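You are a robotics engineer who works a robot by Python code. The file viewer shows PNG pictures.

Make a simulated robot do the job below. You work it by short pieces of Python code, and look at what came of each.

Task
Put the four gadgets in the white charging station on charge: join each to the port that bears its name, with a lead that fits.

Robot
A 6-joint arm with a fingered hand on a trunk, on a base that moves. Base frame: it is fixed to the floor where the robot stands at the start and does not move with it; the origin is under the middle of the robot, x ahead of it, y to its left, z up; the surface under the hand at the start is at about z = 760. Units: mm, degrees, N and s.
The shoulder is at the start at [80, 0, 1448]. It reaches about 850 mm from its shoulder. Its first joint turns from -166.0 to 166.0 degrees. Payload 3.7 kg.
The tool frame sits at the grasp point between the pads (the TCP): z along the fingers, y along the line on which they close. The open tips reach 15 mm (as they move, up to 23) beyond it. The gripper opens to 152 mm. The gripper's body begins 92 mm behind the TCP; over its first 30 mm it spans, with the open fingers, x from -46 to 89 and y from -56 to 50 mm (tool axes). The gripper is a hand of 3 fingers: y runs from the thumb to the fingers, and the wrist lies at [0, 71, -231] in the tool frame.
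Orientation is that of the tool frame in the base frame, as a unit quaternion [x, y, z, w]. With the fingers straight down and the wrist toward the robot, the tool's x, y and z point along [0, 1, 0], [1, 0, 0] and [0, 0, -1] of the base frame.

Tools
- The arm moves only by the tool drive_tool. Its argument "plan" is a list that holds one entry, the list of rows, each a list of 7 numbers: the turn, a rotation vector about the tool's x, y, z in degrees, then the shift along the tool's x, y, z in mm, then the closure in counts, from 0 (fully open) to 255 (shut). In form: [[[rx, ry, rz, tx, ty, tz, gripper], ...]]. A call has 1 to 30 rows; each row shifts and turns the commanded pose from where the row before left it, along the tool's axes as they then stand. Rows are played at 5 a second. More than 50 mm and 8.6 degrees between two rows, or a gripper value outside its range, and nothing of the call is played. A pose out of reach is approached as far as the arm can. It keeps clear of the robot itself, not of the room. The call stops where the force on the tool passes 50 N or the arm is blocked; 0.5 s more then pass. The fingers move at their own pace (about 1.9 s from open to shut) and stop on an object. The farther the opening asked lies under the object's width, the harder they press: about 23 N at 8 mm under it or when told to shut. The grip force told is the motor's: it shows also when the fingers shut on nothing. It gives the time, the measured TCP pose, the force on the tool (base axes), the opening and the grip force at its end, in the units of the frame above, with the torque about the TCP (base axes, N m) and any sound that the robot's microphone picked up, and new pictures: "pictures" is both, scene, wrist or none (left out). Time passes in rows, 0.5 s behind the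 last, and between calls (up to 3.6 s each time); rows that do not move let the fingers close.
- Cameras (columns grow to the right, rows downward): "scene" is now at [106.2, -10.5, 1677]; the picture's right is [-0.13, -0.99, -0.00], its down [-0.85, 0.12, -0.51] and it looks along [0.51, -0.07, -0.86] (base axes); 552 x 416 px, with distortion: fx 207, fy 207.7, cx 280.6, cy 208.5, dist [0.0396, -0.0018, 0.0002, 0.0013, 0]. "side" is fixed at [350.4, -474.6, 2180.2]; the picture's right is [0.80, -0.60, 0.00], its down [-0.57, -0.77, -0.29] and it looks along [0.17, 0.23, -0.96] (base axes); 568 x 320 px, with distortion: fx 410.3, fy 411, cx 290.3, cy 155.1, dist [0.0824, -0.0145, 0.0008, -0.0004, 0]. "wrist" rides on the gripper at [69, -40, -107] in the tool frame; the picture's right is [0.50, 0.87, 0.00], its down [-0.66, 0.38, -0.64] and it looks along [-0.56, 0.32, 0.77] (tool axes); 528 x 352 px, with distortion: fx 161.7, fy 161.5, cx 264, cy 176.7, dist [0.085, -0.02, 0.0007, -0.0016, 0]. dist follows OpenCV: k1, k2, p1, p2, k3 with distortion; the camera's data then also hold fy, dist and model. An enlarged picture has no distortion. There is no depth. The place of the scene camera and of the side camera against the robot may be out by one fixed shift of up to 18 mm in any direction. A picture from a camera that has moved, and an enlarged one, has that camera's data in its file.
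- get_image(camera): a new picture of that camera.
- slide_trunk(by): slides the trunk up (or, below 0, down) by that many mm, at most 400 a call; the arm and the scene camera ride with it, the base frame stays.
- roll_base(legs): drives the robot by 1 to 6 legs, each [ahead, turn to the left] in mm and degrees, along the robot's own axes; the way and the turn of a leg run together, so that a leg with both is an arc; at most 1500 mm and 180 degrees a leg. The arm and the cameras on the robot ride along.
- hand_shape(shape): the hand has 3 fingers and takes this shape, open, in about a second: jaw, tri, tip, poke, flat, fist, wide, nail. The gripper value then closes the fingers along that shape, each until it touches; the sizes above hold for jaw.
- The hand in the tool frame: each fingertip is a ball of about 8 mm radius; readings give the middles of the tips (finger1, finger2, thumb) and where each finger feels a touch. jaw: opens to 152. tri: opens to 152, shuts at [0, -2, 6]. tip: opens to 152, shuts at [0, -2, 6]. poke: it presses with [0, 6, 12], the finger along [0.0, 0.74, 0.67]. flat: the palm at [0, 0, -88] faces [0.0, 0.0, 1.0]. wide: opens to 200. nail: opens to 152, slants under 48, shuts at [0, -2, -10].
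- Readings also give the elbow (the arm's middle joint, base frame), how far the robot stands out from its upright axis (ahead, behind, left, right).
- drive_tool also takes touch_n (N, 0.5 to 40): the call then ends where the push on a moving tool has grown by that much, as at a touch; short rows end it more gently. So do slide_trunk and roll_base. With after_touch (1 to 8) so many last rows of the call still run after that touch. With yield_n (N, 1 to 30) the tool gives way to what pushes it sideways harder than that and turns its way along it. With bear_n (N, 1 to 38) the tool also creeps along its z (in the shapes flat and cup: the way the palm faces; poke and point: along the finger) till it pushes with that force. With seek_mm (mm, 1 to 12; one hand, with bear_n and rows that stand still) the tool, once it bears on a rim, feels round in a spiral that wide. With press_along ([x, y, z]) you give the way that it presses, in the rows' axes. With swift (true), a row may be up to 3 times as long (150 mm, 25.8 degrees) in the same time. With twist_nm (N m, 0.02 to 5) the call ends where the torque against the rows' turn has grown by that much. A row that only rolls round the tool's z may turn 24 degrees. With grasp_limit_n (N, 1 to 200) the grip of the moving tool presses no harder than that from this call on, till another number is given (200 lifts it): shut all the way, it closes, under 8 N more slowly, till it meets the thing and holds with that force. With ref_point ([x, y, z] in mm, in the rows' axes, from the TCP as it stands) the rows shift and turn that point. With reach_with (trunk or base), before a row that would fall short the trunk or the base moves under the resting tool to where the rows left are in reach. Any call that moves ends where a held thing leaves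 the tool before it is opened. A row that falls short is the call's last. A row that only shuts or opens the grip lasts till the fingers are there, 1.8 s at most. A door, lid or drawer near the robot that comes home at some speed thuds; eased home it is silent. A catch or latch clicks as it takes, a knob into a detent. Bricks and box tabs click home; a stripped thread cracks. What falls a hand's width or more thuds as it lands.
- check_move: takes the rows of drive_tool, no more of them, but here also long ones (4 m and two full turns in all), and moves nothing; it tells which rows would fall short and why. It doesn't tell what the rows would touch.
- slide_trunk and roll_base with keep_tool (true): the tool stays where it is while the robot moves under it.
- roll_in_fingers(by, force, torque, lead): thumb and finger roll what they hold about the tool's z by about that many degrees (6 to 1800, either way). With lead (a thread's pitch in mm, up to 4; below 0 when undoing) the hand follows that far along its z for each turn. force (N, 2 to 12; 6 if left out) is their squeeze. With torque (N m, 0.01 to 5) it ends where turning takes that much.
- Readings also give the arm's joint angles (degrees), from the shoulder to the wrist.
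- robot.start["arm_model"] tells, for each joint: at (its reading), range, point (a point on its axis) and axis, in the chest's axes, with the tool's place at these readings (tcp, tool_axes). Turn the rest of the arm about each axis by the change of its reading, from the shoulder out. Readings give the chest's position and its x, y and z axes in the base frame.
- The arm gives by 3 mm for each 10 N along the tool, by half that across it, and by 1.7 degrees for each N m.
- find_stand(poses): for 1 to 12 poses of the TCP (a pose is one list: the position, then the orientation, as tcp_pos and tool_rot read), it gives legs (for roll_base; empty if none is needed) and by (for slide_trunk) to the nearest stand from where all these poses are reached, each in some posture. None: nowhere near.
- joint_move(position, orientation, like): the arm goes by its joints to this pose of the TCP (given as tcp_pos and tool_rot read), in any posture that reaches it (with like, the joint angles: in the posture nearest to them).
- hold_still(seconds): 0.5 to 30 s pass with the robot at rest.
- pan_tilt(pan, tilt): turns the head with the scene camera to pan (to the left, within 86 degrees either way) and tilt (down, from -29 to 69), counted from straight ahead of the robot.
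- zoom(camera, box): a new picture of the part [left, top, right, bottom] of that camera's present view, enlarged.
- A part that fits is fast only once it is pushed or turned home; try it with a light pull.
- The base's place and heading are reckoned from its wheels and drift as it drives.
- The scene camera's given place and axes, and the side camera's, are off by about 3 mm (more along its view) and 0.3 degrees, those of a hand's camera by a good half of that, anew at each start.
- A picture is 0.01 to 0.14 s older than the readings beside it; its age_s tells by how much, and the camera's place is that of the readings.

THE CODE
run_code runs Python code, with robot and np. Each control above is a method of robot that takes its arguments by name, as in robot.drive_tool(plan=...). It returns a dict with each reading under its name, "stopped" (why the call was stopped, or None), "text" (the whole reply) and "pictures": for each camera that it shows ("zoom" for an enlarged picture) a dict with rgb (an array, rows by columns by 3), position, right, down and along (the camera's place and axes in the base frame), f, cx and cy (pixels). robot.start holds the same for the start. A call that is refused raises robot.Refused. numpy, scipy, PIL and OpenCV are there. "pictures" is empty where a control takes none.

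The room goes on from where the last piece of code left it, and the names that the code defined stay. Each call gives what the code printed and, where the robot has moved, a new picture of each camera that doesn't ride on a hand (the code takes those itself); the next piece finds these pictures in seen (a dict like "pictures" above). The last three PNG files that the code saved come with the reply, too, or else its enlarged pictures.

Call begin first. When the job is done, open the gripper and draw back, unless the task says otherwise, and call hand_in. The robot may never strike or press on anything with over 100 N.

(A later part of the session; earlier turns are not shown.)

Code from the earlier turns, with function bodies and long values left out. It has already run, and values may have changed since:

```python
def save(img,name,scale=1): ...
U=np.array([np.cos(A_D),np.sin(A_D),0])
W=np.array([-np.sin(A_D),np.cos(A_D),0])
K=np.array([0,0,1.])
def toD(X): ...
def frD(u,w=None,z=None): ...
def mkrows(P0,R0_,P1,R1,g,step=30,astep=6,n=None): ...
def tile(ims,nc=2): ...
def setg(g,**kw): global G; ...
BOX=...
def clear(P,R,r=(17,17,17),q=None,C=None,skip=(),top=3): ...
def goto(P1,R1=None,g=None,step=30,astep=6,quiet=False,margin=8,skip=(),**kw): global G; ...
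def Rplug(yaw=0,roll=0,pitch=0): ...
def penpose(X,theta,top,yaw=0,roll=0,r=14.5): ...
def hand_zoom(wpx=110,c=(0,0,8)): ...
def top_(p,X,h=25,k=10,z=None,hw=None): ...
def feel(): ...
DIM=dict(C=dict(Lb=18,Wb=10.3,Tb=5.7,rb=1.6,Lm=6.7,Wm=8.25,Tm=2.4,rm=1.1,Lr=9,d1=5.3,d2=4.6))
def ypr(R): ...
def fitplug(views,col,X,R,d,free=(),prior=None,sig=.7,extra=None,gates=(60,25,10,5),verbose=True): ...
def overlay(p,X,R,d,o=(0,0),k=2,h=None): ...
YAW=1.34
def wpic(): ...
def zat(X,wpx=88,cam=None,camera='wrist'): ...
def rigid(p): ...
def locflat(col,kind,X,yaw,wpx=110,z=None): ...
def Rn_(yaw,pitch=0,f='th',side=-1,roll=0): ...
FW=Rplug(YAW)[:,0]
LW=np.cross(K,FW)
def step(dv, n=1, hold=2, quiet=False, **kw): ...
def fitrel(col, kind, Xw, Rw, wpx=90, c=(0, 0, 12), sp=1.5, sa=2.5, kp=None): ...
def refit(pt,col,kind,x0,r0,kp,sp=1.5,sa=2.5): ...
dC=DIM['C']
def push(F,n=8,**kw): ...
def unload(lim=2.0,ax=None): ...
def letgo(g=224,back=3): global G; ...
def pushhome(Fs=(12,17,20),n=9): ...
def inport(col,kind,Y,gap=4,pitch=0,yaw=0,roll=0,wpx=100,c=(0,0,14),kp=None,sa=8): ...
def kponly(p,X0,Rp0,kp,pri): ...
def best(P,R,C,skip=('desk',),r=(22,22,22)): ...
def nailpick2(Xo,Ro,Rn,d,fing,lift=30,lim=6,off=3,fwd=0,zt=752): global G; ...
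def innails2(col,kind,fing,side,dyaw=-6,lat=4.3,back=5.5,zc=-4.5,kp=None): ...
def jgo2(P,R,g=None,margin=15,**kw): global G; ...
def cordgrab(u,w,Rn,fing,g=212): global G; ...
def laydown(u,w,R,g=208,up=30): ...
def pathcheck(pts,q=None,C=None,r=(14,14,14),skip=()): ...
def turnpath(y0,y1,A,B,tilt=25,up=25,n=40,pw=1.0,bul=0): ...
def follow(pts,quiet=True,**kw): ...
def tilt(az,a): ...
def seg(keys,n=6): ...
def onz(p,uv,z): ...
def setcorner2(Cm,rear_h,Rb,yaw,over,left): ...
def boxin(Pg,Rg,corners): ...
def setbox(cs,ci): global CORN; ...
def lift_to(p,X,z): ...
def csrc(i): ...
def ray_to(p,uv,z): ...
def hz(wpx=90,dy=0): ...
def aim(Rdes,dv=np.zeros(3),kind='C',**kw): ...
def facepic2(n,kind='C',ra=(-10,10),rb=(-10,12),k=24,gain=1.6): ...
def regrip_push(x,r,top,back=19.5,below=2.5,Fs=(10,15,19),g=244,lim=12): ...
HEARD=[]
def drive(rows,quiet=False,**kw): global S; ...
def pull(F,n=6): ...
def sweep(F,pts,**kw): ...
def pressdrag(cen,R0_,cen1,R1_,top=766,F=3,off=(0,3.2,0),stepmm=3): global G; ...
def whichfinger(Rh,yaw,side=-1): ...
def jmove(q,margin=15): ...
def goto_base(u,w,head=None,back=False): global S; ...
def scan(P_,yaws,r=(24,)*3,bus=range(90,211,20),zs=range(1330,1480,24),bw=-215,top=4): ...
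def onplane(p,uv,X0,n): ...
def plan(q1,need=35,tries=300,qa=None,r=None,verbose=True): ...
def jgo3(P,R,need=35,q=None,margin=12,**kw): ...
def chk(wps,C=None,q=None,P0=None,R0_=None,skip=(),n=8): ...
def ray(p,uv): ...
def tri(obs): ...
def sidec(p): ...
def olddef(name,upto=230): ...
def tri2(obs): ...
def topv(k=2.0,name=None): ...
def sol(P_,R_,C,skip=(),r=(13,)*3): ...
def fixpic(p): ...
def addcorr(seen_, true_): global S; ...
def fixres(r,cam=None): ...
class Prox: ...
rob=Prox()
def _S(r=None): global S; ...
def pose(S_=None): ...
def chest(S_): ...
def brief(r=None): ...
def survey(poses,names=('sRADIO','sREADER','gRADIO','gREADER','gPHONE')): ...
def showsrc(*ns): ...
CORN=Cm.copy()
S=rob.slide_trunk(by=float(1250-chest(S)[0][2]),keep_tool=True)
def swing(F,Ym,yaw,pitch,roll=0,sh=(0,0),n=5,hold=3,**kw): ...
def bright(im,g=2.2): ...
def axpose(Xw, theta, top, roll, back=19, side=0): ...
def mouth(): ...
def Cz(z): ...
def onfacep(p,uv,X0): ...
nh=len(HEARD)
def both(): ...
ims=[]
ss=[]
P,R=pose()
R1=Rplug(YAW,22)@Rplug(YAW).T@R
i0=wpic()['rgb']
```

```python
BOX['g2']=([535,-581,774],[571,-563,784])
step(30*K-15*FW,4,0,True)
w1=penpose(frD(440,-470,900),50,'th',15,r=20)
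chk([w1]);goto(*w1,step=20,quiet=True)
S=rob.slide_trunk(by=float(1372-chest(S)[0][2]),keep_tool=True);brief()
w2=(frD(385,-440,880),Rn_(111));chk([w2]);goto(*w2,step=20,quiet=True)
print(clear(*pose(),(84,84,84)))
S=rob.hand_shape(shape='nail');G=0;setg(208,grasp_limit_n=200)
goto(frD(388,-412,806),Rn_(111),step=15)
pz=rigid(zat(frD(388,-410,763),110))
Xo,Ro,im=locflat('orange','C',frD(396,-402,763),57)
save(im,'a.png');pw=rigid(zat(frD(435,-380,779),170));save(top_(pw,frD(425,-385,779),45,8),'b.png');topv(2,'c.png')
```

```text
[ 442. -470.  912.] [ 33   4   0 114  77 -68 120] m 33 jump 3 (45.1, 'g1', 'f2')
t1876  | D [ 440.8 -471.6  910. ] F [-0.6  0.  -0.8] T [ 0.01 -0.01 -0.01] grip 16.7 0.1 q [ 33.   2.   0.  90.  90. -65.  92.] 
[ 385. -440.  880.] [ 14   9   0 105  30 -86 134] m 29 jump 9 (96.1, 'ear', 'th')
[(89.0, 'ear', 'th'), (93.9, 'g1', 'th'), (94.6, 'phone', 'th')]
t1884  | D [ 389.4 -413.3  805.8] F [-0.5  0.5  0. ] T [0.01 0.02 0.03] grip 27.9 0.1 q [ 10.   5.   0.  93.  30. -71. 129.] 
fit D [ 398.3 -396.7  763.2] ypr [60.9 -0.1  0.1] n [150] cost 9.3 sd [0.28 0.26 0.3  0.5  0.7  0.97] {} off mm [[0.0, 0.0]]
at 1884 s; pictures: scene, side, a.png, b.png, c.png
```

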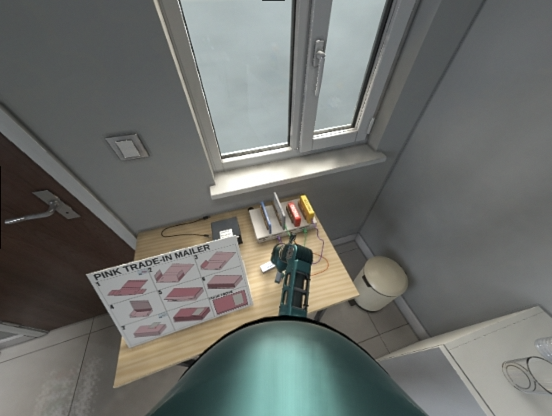

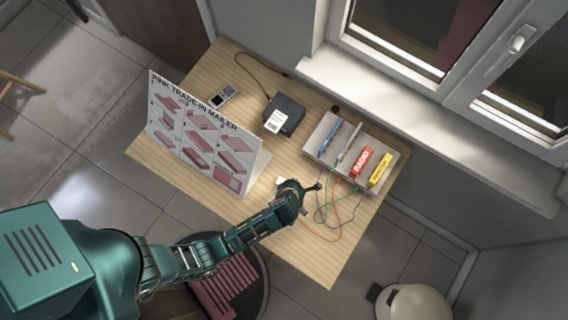

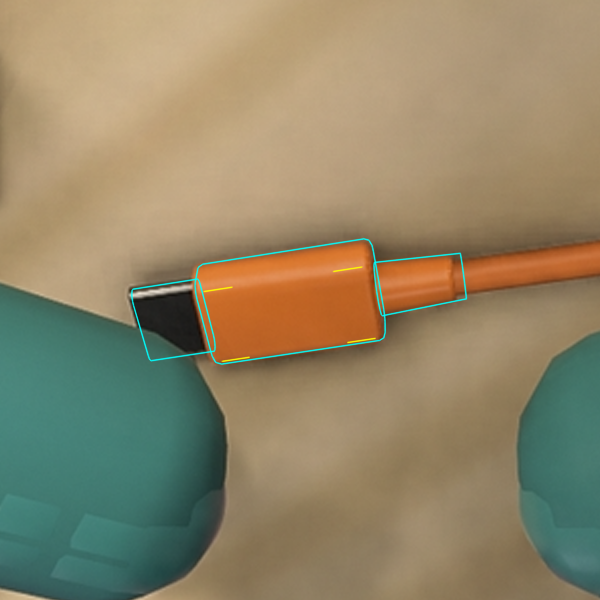

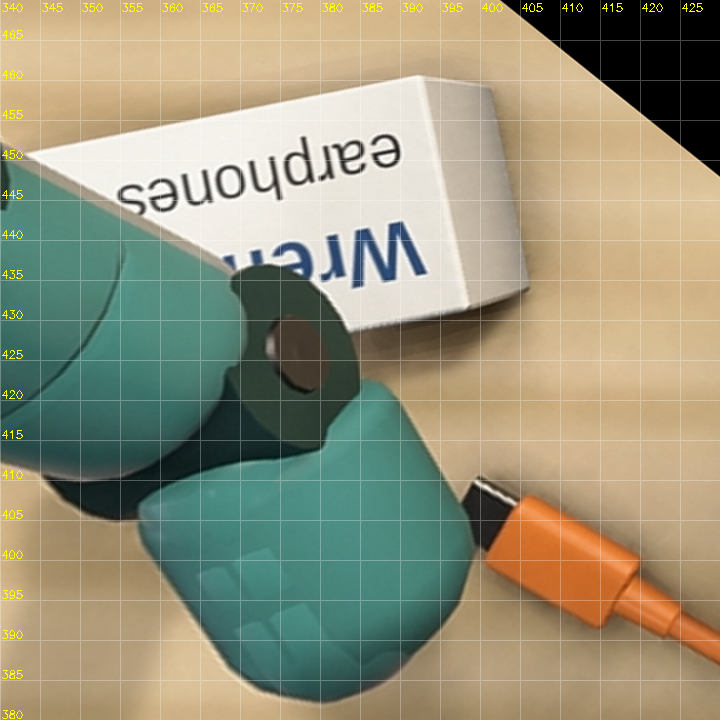

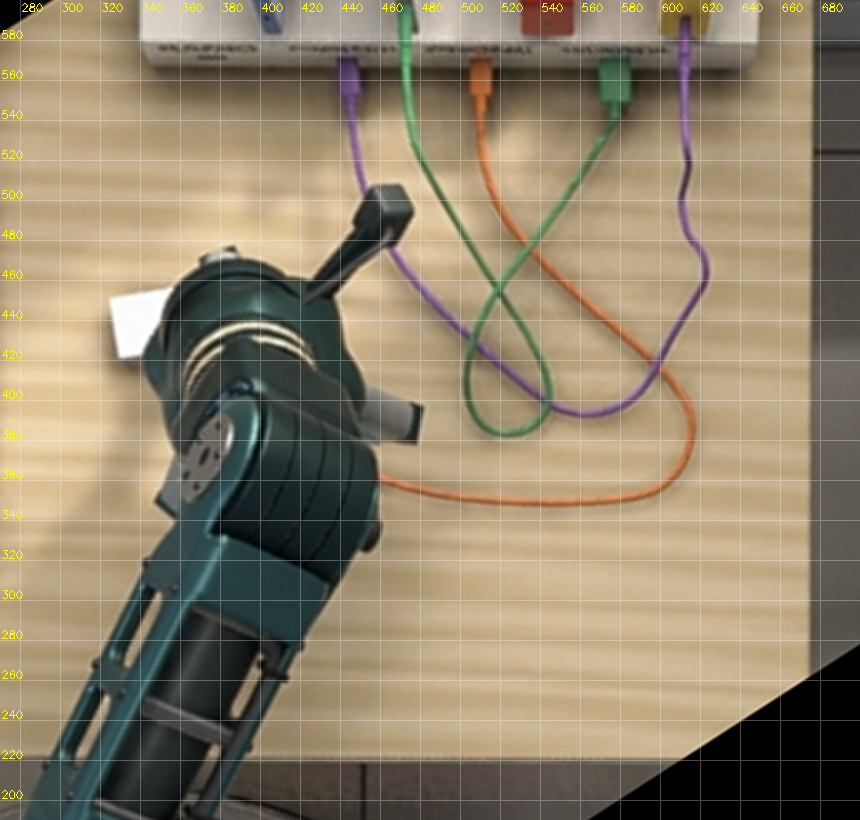

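```python
setbox([[431.3,-398.5],[417.2,-330],[446.5,-324],[460.6,-392.5]],0)
SHAPE='nail'
for z in (1372,1430,1470):
    C=Cz(z)
    print(z,[(y,sol(frD(392,-404,758),Rn_(y),C,('desk',),(22,)*3)) for y in (58,62,66,117,178,186)])
    print('   corner',[(y,sol(frD(436,-393,778),Rn_(y),C,('desk','ear'),(22,)*3)) for y in (54,174)])
SHAPE=None
```

```text
1372 [(58, 'm16 q5 -15 q6 -50 q7 -155 c16ear'), (62, 'm9 q5 -11 q6 -49 q7 -162 c14ear'), (66, 'm3 q5 -7 q6 -48 q7 -168 c11ear'), (117, 'm50 q5 34 q6 -64 q7 118 c-12ear'), (178, 'm16 q5 36 q6 -98 q7 64 c16ear'), (186, 'm13 q5 33 q6 -101 q7 58 c11ear')]
   corner [(54, 'm24 q5 -20 q6 -55 q7 -147 c32sign'), (174, 'm20 q5 38 q6 -94 q7 71 c49phon')]
1430 [(58, 'm22 q5 -19 q6 -36 q7 -149 c16ear'), (62, 'm14 q5 -14 q6 -35 q7 -157 c14ear'), (66, 'm6 q5 -9 q6 -34 q7 -165 c11ear'), (117, 'm60 q5 39 q6 -52 q7 108 c-12ear'), (178, 'm29 q5 36 q6 -81 q7 52 c16ear'), (186, 'm18 q5 33 q6 -80 q7 44 c11ear')]
   corner [(54, 'm32 q5 -25 q6 -41 q7 -139 c32sign'), (174, 'none')]
1470 [(58, 'm31 q5 -27 q6 -26 q7 -140 c16ear'), (62, 'm21 q5 -21 q6 -24 q7 -150 c14ear'), (66, 'm11 q5 -14 q6 -23 q7 -160 c11ear'), (117, 'm41 q5 47 q6 -43 q7 96 c-12ear'), (178, 'none'), (186, 'none')]
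   corner [(54, 'm42 q5 -33 q6 -31 q7 -129 c32sign'), (174, 'none')]
at 1884 s; pictures: none, as the robot has not moved
```

```python
Rn=Rn_(184);print(whichfinger(Rn,64,-1))
w_=[(frD(385,-412,815),Rn_(150)),(frD(392,-404,800),Rn)];chk(w_,skip=('desk',))
for a in w_: goto(*a,step=15,quiet=True,margin=0,skip=('desk',))
Xo,Ro,im=locflat('orange','C',Xo,61)
i0=nailpick2(Xo,Ro,Rn,dC,'f1',lift=38,fwd=-1.0)
xn,rn,im2=innails2('orange','C','f1',-1,back=7)
save(tile([i0,hand_zoom(110,(0,0,0))['rgb']]),'a.png');save(tile([im,im2]),'b.png');save(wpic()['rgb'],'c.png',2)
```

```text
f1
[ 385. -412.  815.] [ 12  12   0  85  40 -95  96] m 20 jump 5 (32.9, 'ear', 'th')
[ 392. -404.  800.] [   9   20    0   70   36 -109   66] m 6 jump 4 (30.9, 'ear', 'f1')
fit D [ 395.7 -397.9  763.2] ypr [61.1 -0.2 -0. ] n [139] cost 12.2 sd [0.28 0.33 0.3  0.5  0.7  1.06] {} off mm [[-0.0, 0.0]]
t1892 STOP: stopped in row 11: the force on the tool changed by as much as was ask | D [ 389.1 -405.6  757.5] F [ 0.9 -0.1  1.1] T [ 0.01 -0.   -0.03] grip 27.9 0.1 q [  10.   22.    0.   59.   34. -101.   60.] 
tips [[18.7, 11.0, -9.7], [-19.2, 11.1, -9.7], [0.0, -21.9, -10.3]] touch [None, None, [-0.1, -22.2, -2.7]]
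  tipsD [[408.6, -415.2, 767.1], [370.8, -418.1, 767.3], [387.5, -383.7, 767.9]]  touchD [None, None, [387.4, -383.4, 760.3]]
t1896  | D [ 387.4 -404.4  793.7] F [-0.3  0.2 -0.6] T [ 0.01 -0.    0.01] grip 12.9 5.5 q [  10.   20.    0.   70.   36. -109.   66.] 
tips [[12.8, 7.2, -10.5], [-12.7, 6.8, -10.8], [0.1, -14.4, -10.9]] touch [[8.1, 3.2, -5.9], [-4.8, 5.7, -6.4], [4.6, -9.2, -4.7]]
  tipsD [[400.7, -410.6, 804.2], [375.3, -412.0, 804.5], [386.5, -390.0, 804.6]]  touchD [[395.7, -407.0, 799.6], [383.0, -410.4, 800.1], [391.4, -394.9, 798.4]]
in hand: front [ 8.01 -7.27 -4.84] f [ 0.59 -0.81  0.02] l [-0.81 -0.58  0.04]
rear tool [-2.88  7.8  -5.18] rear (f,l,n) [-8.2  -1.41  5.18] ypr rel [-5.83 -1.04 -2.23]
at 1896 s; pictures: scene, side, a.png, b.png, c.png
```

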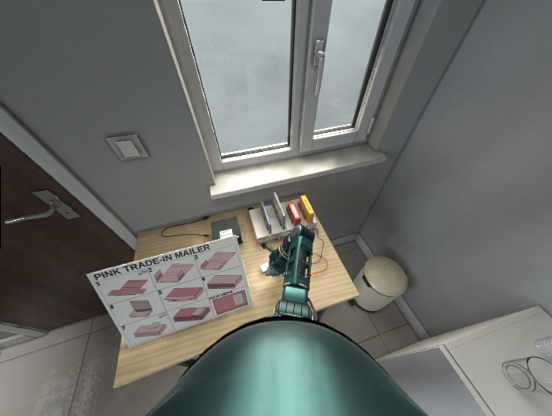

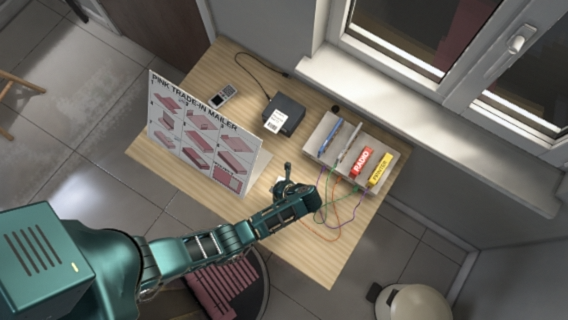

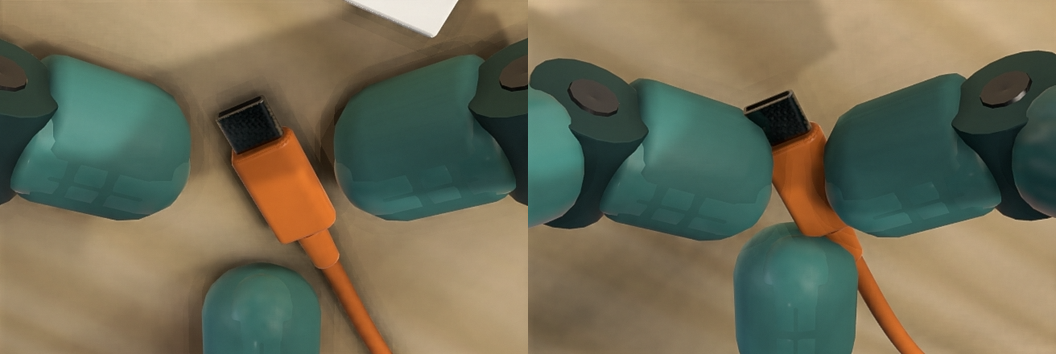

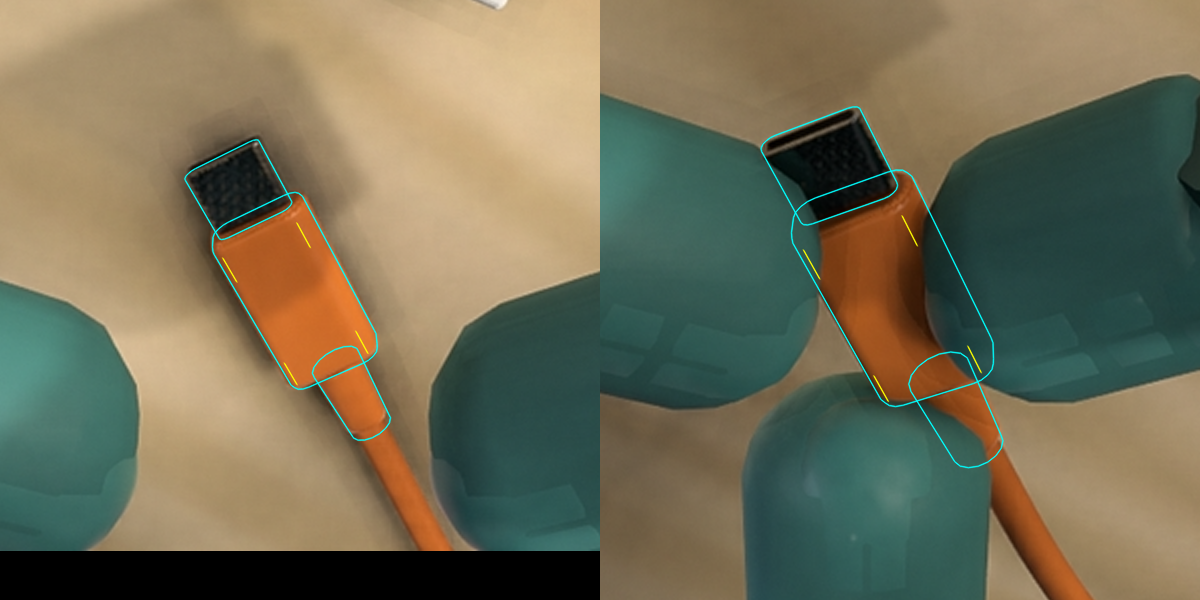

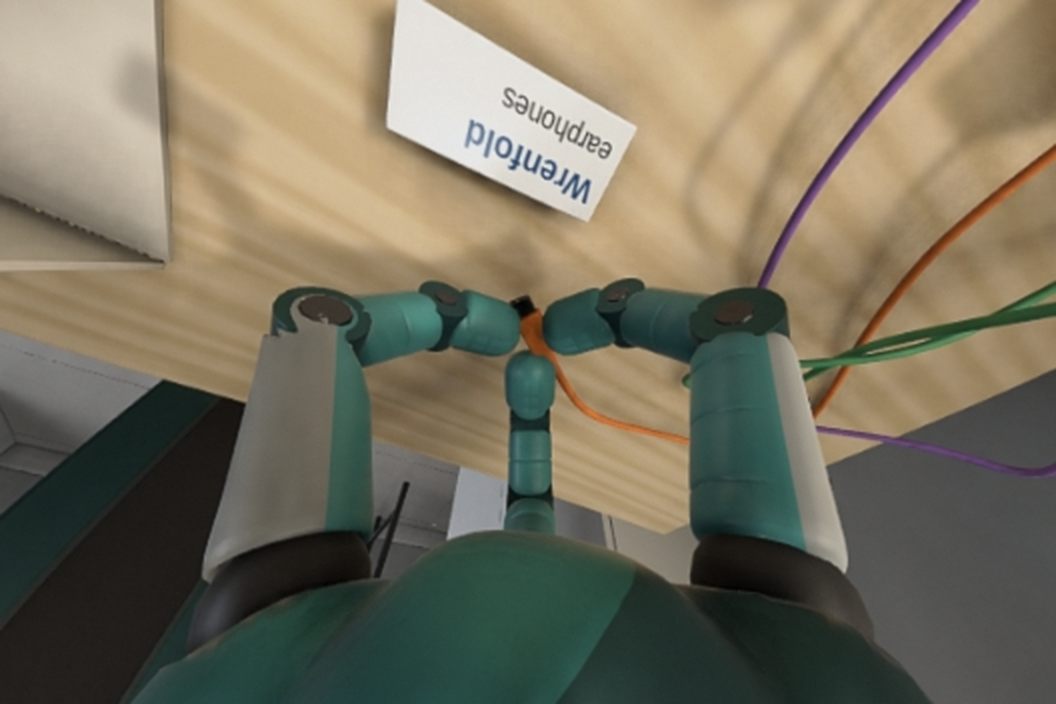

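```python
rear_h=xn-dC['Lb']*rn[:,0]
Rb=Rn_(174);print(ypr(Rb@rn))
T=CORN+Rplug(49)@np.array([-3.2,0,0])-Rb@np.array([rear_h[0],rear_h[1],0]);T[2]=794
goto(T+7*U,Rb,step=7,astep=3,margin=0,skip=('ear',),quiet=True)
T[2]=786;goto(T,Rb,step=4,margin=0,skip=('ear',))
pz=rigid(hand_zoom(200,(8,-6,0)))
save(top_(pz,CORN+10*U+15*W,35,10,z=779),'a.png');save(wpic()['rgb'],'c.png',2)
P,R=pose();print('rear',toD(P+R@rear_h));topv(2,'b.png')
```

```text
[48.17 -1.04 -2.23]
t1899  | D [ 433.5 -394.2  785.6] F [-1.   0.5  0.1] T [-0.03  0.01  0.04] grip 12.5 5.9 q [  6.  25.   0.  59.  38. -96.  73.] 
rear [ 429.83 -401.64  790.77]
at 1899 s; pictures: scene, side, a.png, c.png, b.png
```

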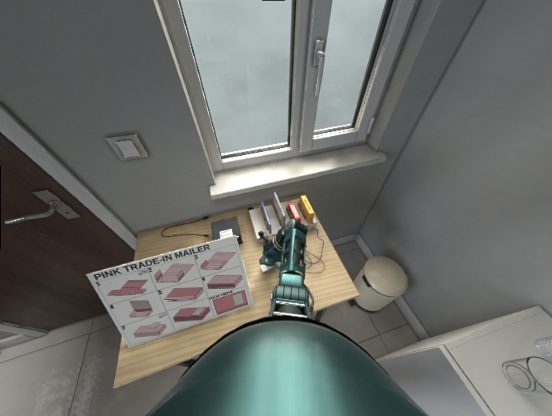

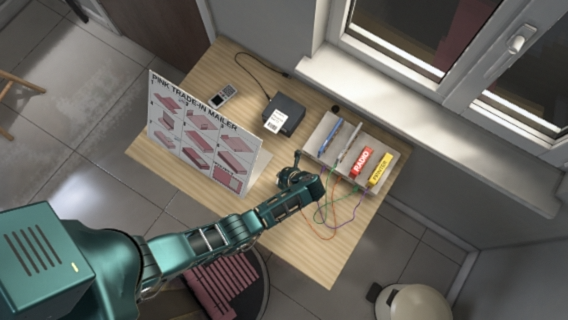

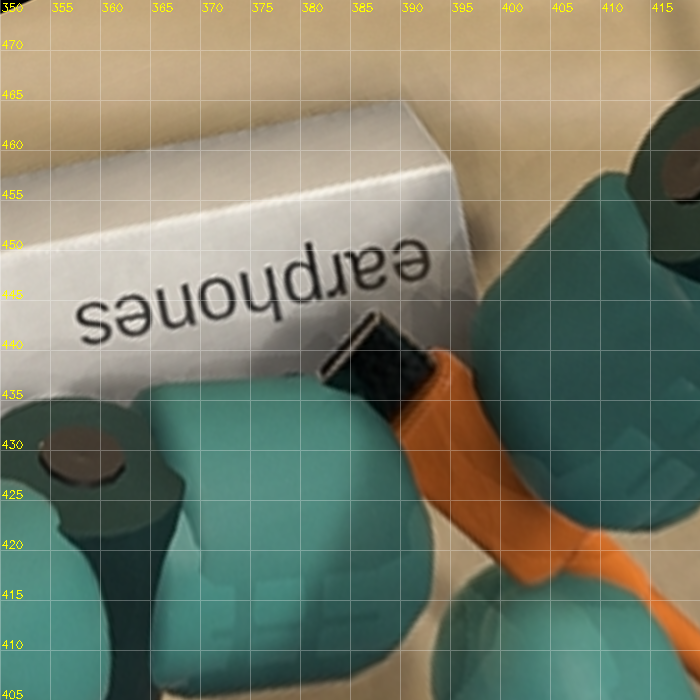

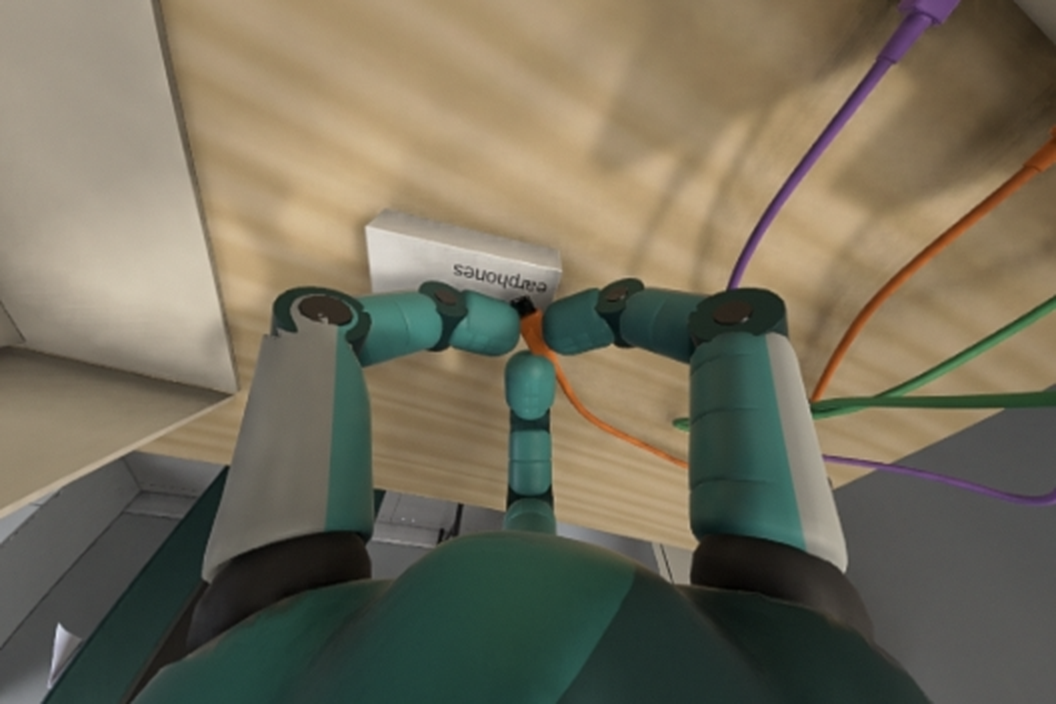

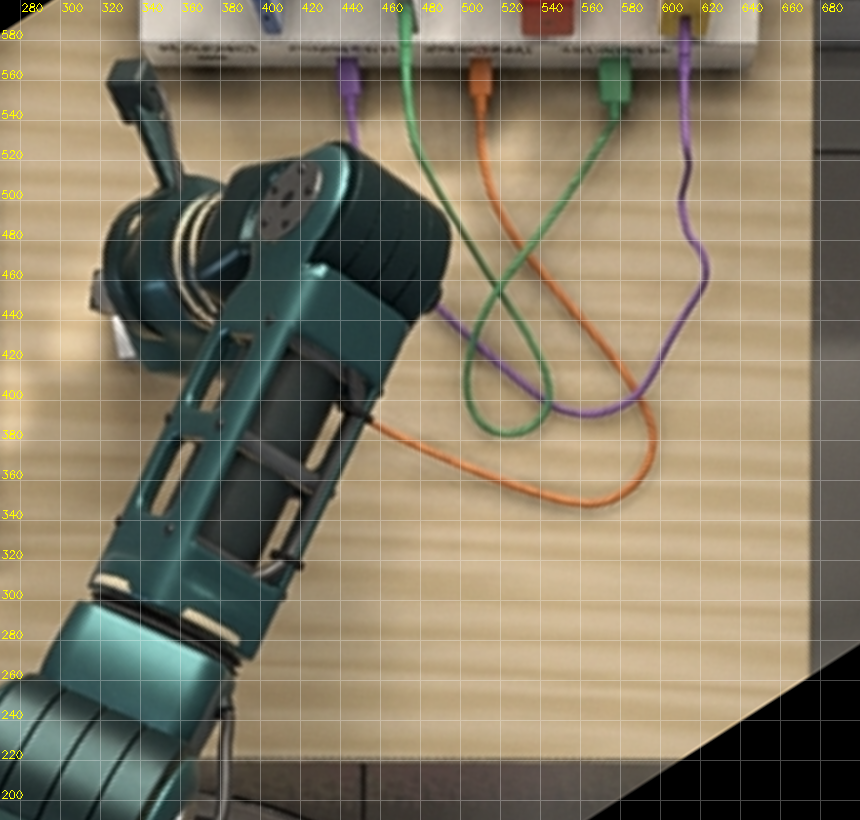

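```python
Cm=frD(429.2,-401.0,779)
Rb=Rn_(172)
P,R=pose();re=P+R@rear_h
P1=Cm-2.8*Rplug(50)[:,0]-Rb@rear_h;P1[2]=P[2]
drive(mkrows(P,R,P1,Rb,G,2,1.5)+[[0,0,0,0,0,0,G]]*2,True)
step(-10*K,15,0,touch_n=1.2);feel()
z1=hand_zoom(110,(0,0,0))
setg(228,grasp_limit_n=200);drive([[0,0,0,0,0,0,G]]*4,True)
z2=hand_zoom(110,(0,0,0))
setg(218);drive([[0,0,0,0,0,0,G]]*4,True);feel()
z3=rigid(hand_zoom(110,(0,0,0)))
save(tile([z1['rgb'],z2['rgb'],z3['rgb']]),'a.png',1.2)
save(top_(z3,Cm+6*U+6*W,22,14,z=782),'b.png')
```

```text
t1904 STOP: stopped in row 15: the force on the tool changed by as much as was ask | D [ 430.  -395.8  777.2] F [ 0.4 -0.   0.9] T [0. 0. 0.] grip 13.1 6.2 q [  7.  25.   0.  58.  38. -94.  73.] 
tips [[11.9, 7.6, -10.9], [-12.7, 6.8, -10.8], [0.1, -14.4, -10.9]] touch [[8.5, 1.8, -5.4], [-4.4, 5.8, -5.3], [4.8, -8.7, -3.9]]
  tipsD [[440.7, -405.0, 788.1], [416.5, -400.8, 788.0], [432.1, -381.6, 788.1]]  touchD [[438.2, -398.8, 782.6], [424.8, -401.0, 782.5], [435.9, -387.9, 781.1]]
tips [[15.0, 8.5, -11.1], [-15.6, 8.6, -11.2], [0.2, -17.9, -10.9]] touch None
  tipsD [[443.7, -406.3, 788.2], [413.3, -402.2, 788.3], [432.7, -378.1, 788.0]]  touchD []
at 1907 s; pictures: scene, side, a.png, b.png
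```

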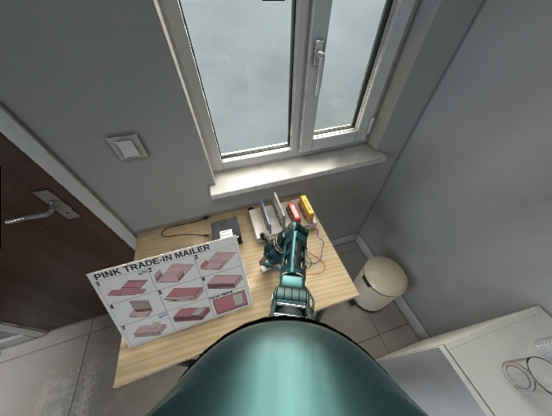

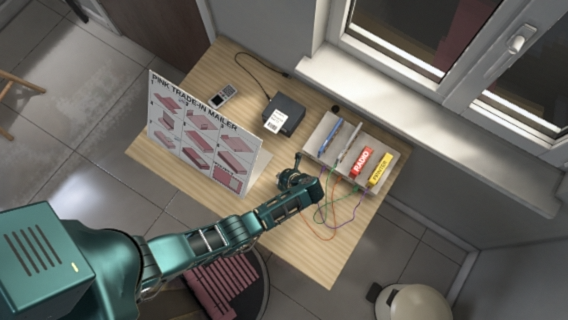

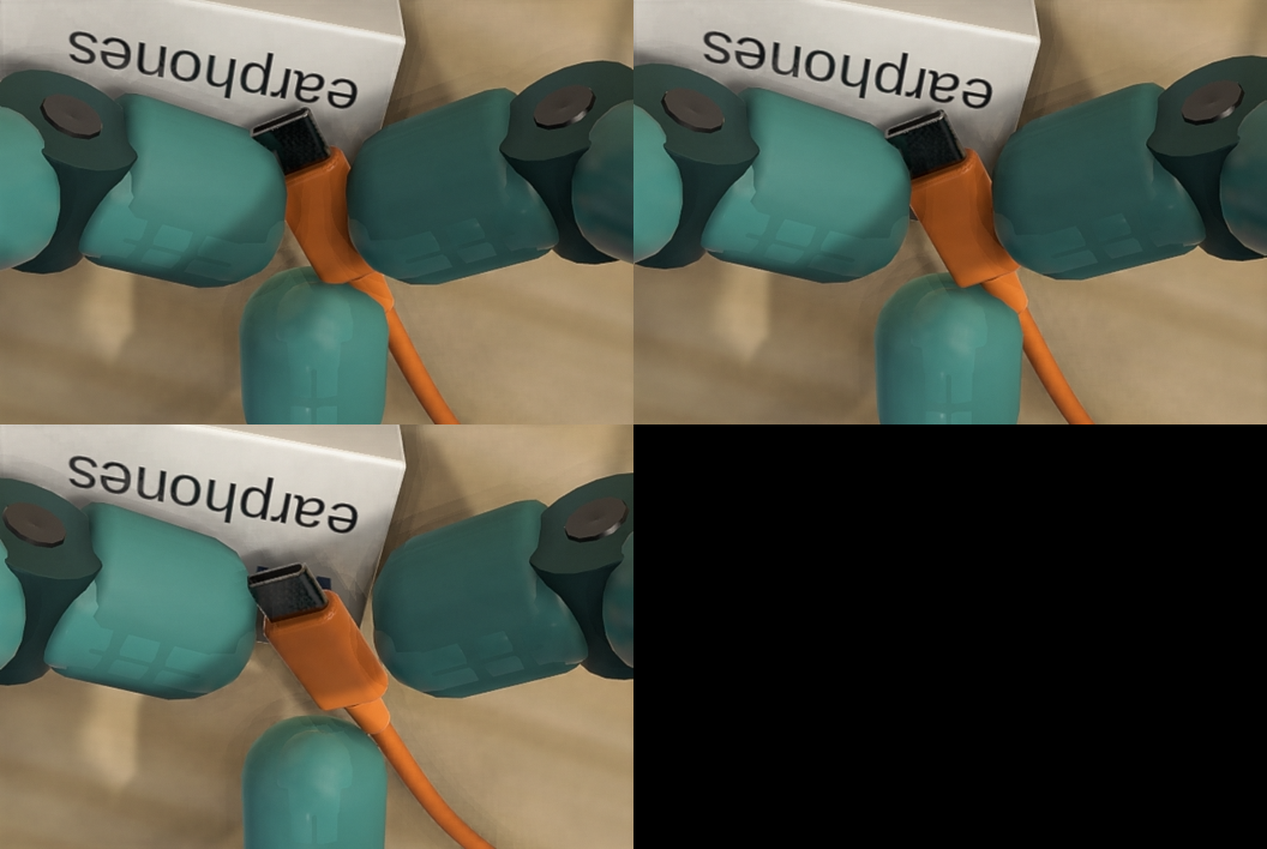

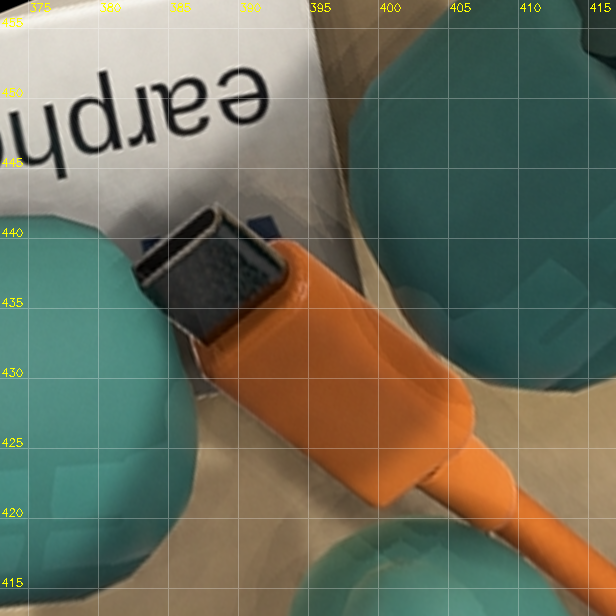

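```python
CORN=Cm.copy()
def cornerfit2(views,col,kind,X0,R0_,p0=20,sp=15):
    d=DIM[kind]
    def pri(X,R):
        c=R.T@(CORN-X);return np.array([(c[2]+d['Tb']/2)/1.0,(ypr(R)[1]-p0)/sp,ypr(R)[2]/10])
    X_,R_,d,off=fitplug(views,col,X0,R0_,d,prior=pri,sig=.9 if len(views)>1 else .01,gates=(40,20,10,5))
    print('corner in plug frame (from rear):',R_.T@(CORN-X_)+[d['Lb'],0,0])
    return X_,R_,off,tile([overlay(p,X_,R_,d,o,2,300) for p,o in zip(views,off)],len(views))
Xc,Rc,off,im=cornerfit2([z3],'orange','C',frD(436,-391,786),Rplug(52,0,22))
save(im,'a.png',1.5)
zz=rigid(hand_zoom(110,(0,0,0)));save(zz['rgb'],'b.png',2)
P,R=pose();print('tips in plug frame',[(Rc.T@(P+R@np.array(t)-Xc)).round(1).tolist() for t in S['fingertips']]);print(toD(Xc-18.6*Rc[:,0]))
```

```text
fit D [ 438.9 -389.4  788.1] ypr [45.7 16.8 -0.2] n [113] cost 2.9 sd [0.6  0.5  1.25 5.34 2.5  1.18] {} off mm [[0.0, 0.0]]
corner in plug frame (from rear): [ 1.52 -1.19 -4.41]
tips in plug frame [[-8.4, -15.3, 2.5], [-25.8, 9.3, 8.0], [3.5, 12.3, -1.2]]
[ 426.43 -402.11  782.78]
at 1907 s; pictures: a.png, b.png
```

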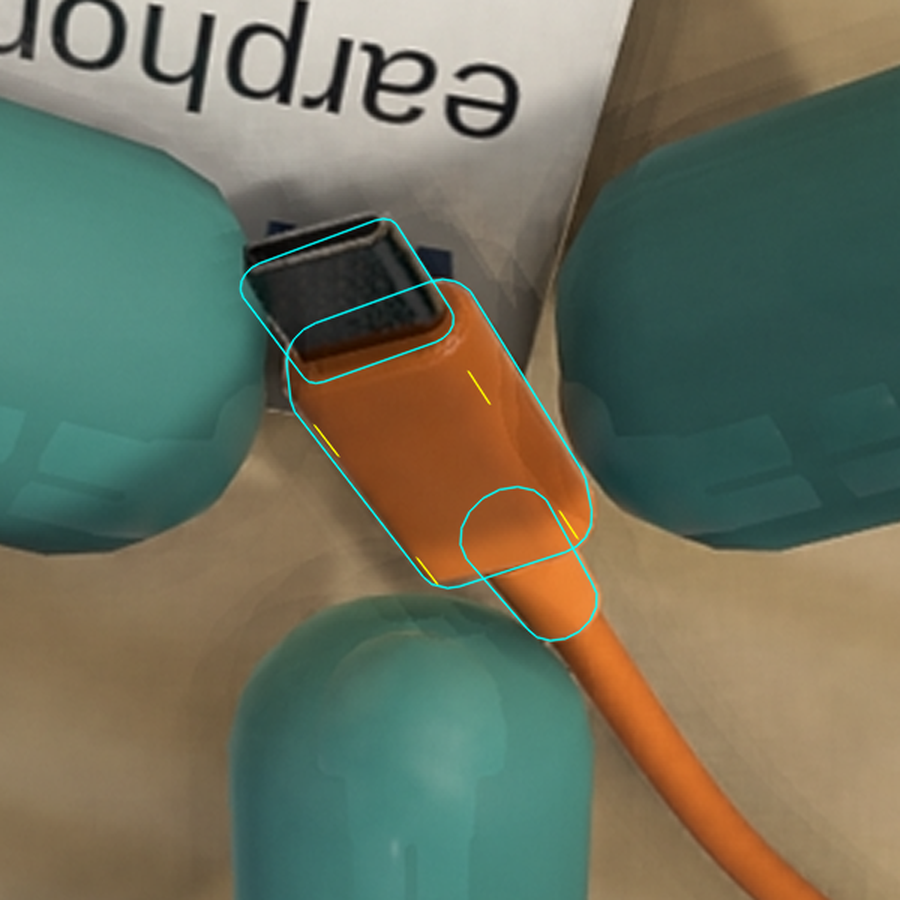

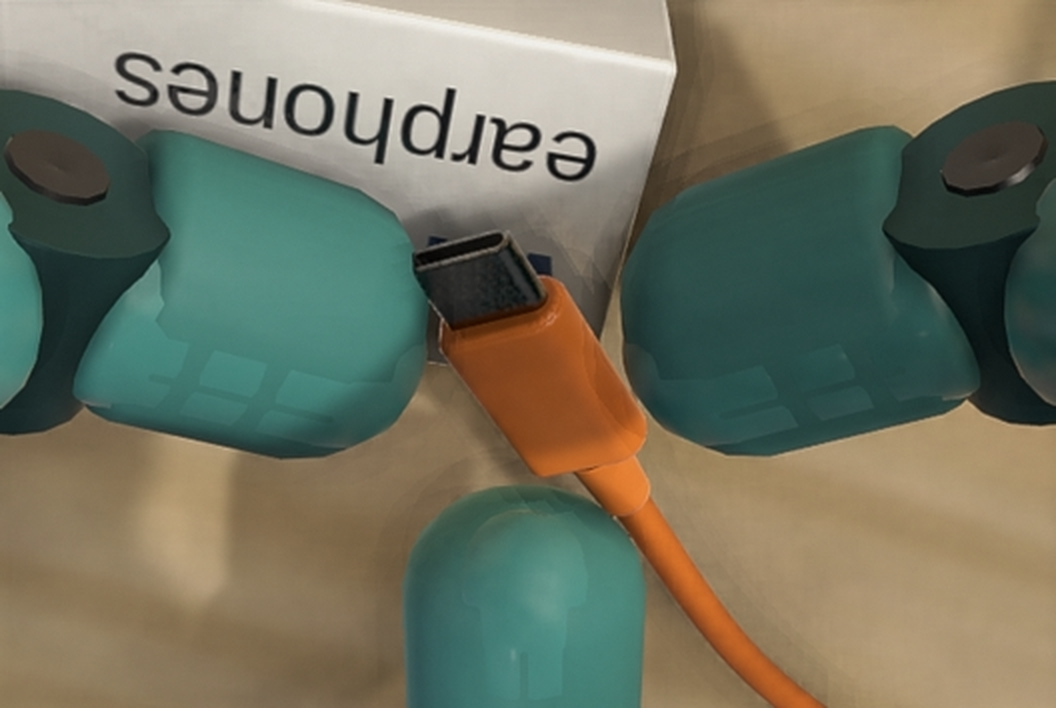

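```python
setg(200);drive([[0,0,0,0,0,0,G]]*2,True)
z4=rigid(hand_zoom(110,(0,0,0)))
step(10*K,4,0,True);step(20*K,3,1,True)
z5=rigid(zat(Cm+5*U+6*W+10*K,80))
Xc,Rc,off,im=cornerfit2([z4,z5],'orange','C',Xc,Rc)
save(im,'a.png');save(wpic()['rgb'],'c.png',2)
```

```text
fit D [ 436.5 -386.1  787.3] ypr [49.2 15.1 -5.3] n [129, 163] cost 5.5 sd [0.74 0.72 0.92 2.92 1.39 0.77] {} off mm [[0.4, 0.6], [-0.4, 0.3]]
corner in plug frame (from rear): [ 0.96 -3.79 -4.2 ]
at 1911 s; pictures: scene, side, a.png, c.png
```

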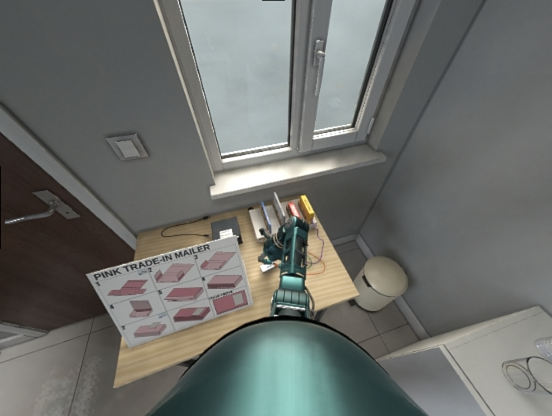

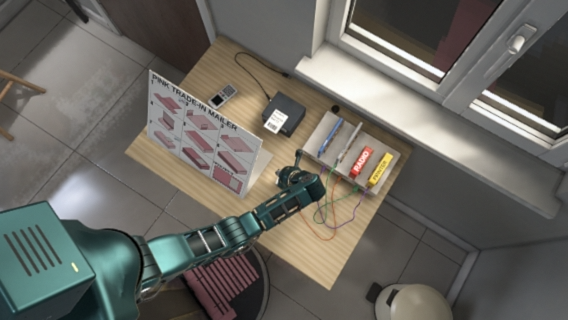

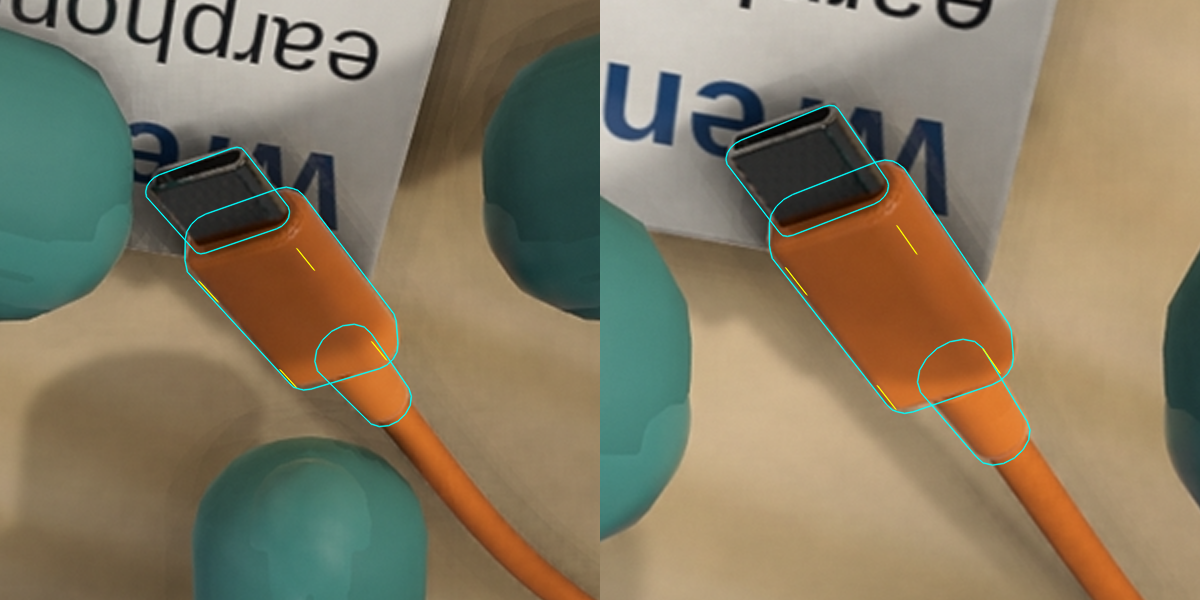

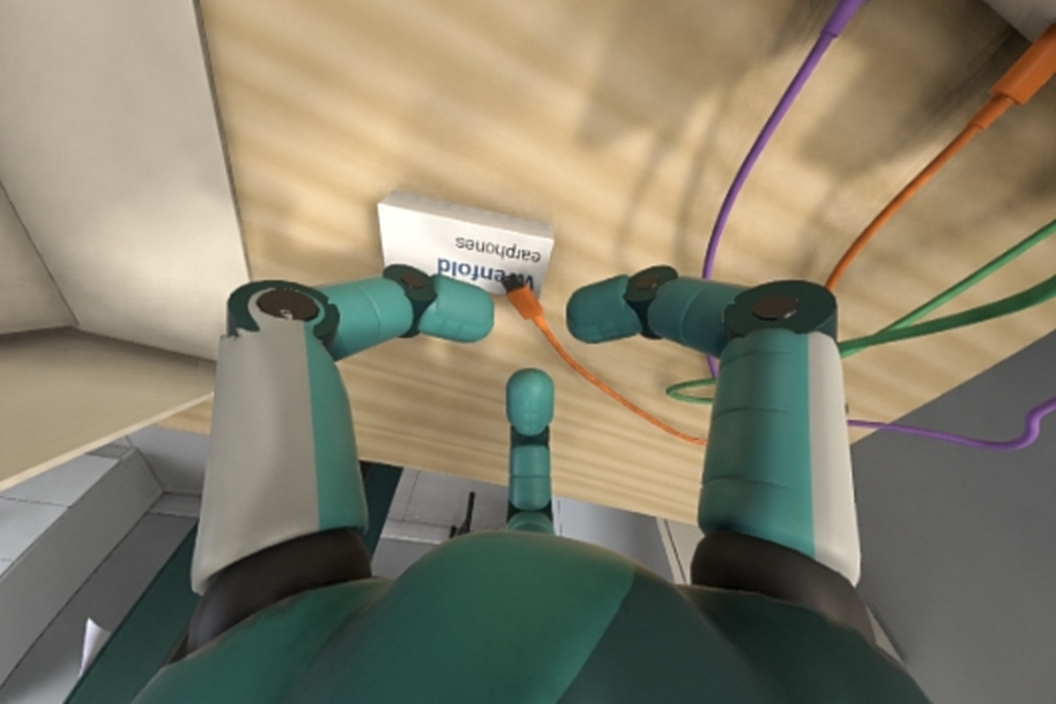

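```python
w_=[(frD(420,-415,850),Rn_(150)),(frD(410,-430,885),Rn_(115))];chk(w_)
for a in w_: goto(*a,step=15,quiet=True)
print(clear(*pose(),(84,84,84)))
S=rob.hand_shape(shape='tip');G=0;setg(205)
Pq,Rq=penpose(frD(405,-425,865),60,'th',40,r=22)
chk([(Pq,Rq)]);goto(Pq,Rq,step=20,astep=6,quiet=True)
S=rob.slide_trunk(by=float(1240-chest(S)[0][2]),keep_tool=True);brief()
Xpin=Xc-15.5*Rc[:,0]
Pq,Rq=penpose(Xpin-8*Rplug(49)[:,0]+16*K,60,'th',49,r=22)
goto(Pq+20*K,Rq,step=15,margin=0,skip=('ear',),quiet=True)
goto(Pq,Rq,step=6,margin=0,skip=('ear',),touch_n=2.5)
p1=rigid(zat(Xc-9*Rc[:,0],90))
Xc,Rc,off,im=cornerfit2([z4,z5,p1],'orange','C',Xc,Rc);save(im,'a.png');save(wpic()['rgb'],'c.png',2)
```

```text
[ 420. -415.  850.] [ 10  18   0  84  40 -98 100] m 15 jump 3 (35.7, 'ear', 'th')
[ 410. -430.  885.] [ 11  12   0 101  31 -87 133] m 19 jump 4 (74.5, 'reader', 'cam')
[(73.2, 'phone', 'th'), (87.9, 'g1', 'th'), (90.5, 'sign', 'f2')]
[ 405. -425.  878.] [ 38  13   0  59  98 -98  73] m 17 jump 12 (86.7, 'ear', 'f2')
t1923  | D [ 404.9 -424.8  878.9] F [-0.5  0.3  0. ] T [0.   0.01 0.  ] grip 28.8 0.0 q [ 38.   8.   0.  95. 101. -93. 104.] 
t1925  | D [ 420.1 -403.9  810.2] F [0.2 0.5 1. ] T [0.01 0.02 0.02] grip 28.8 0.0 q [  34.   14.    0.   72.  100. -100.   88.] 
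fit D [ 435.  -387.   785.8] ypr [49.9 13.1 -2.1] n [131, 165, 121] cost 14.8 sd [0.55 0.57 0.74 3.23 1.52 0.77] {} off mm [[0.1, -0.1], [-0.7, -0.5], [0.9, 1.1]]
corner in plug frame (from rear): [ 3.02 -4.49 -3.48]
at 1925 s; pictures: scene, side, a.png, c.png
```

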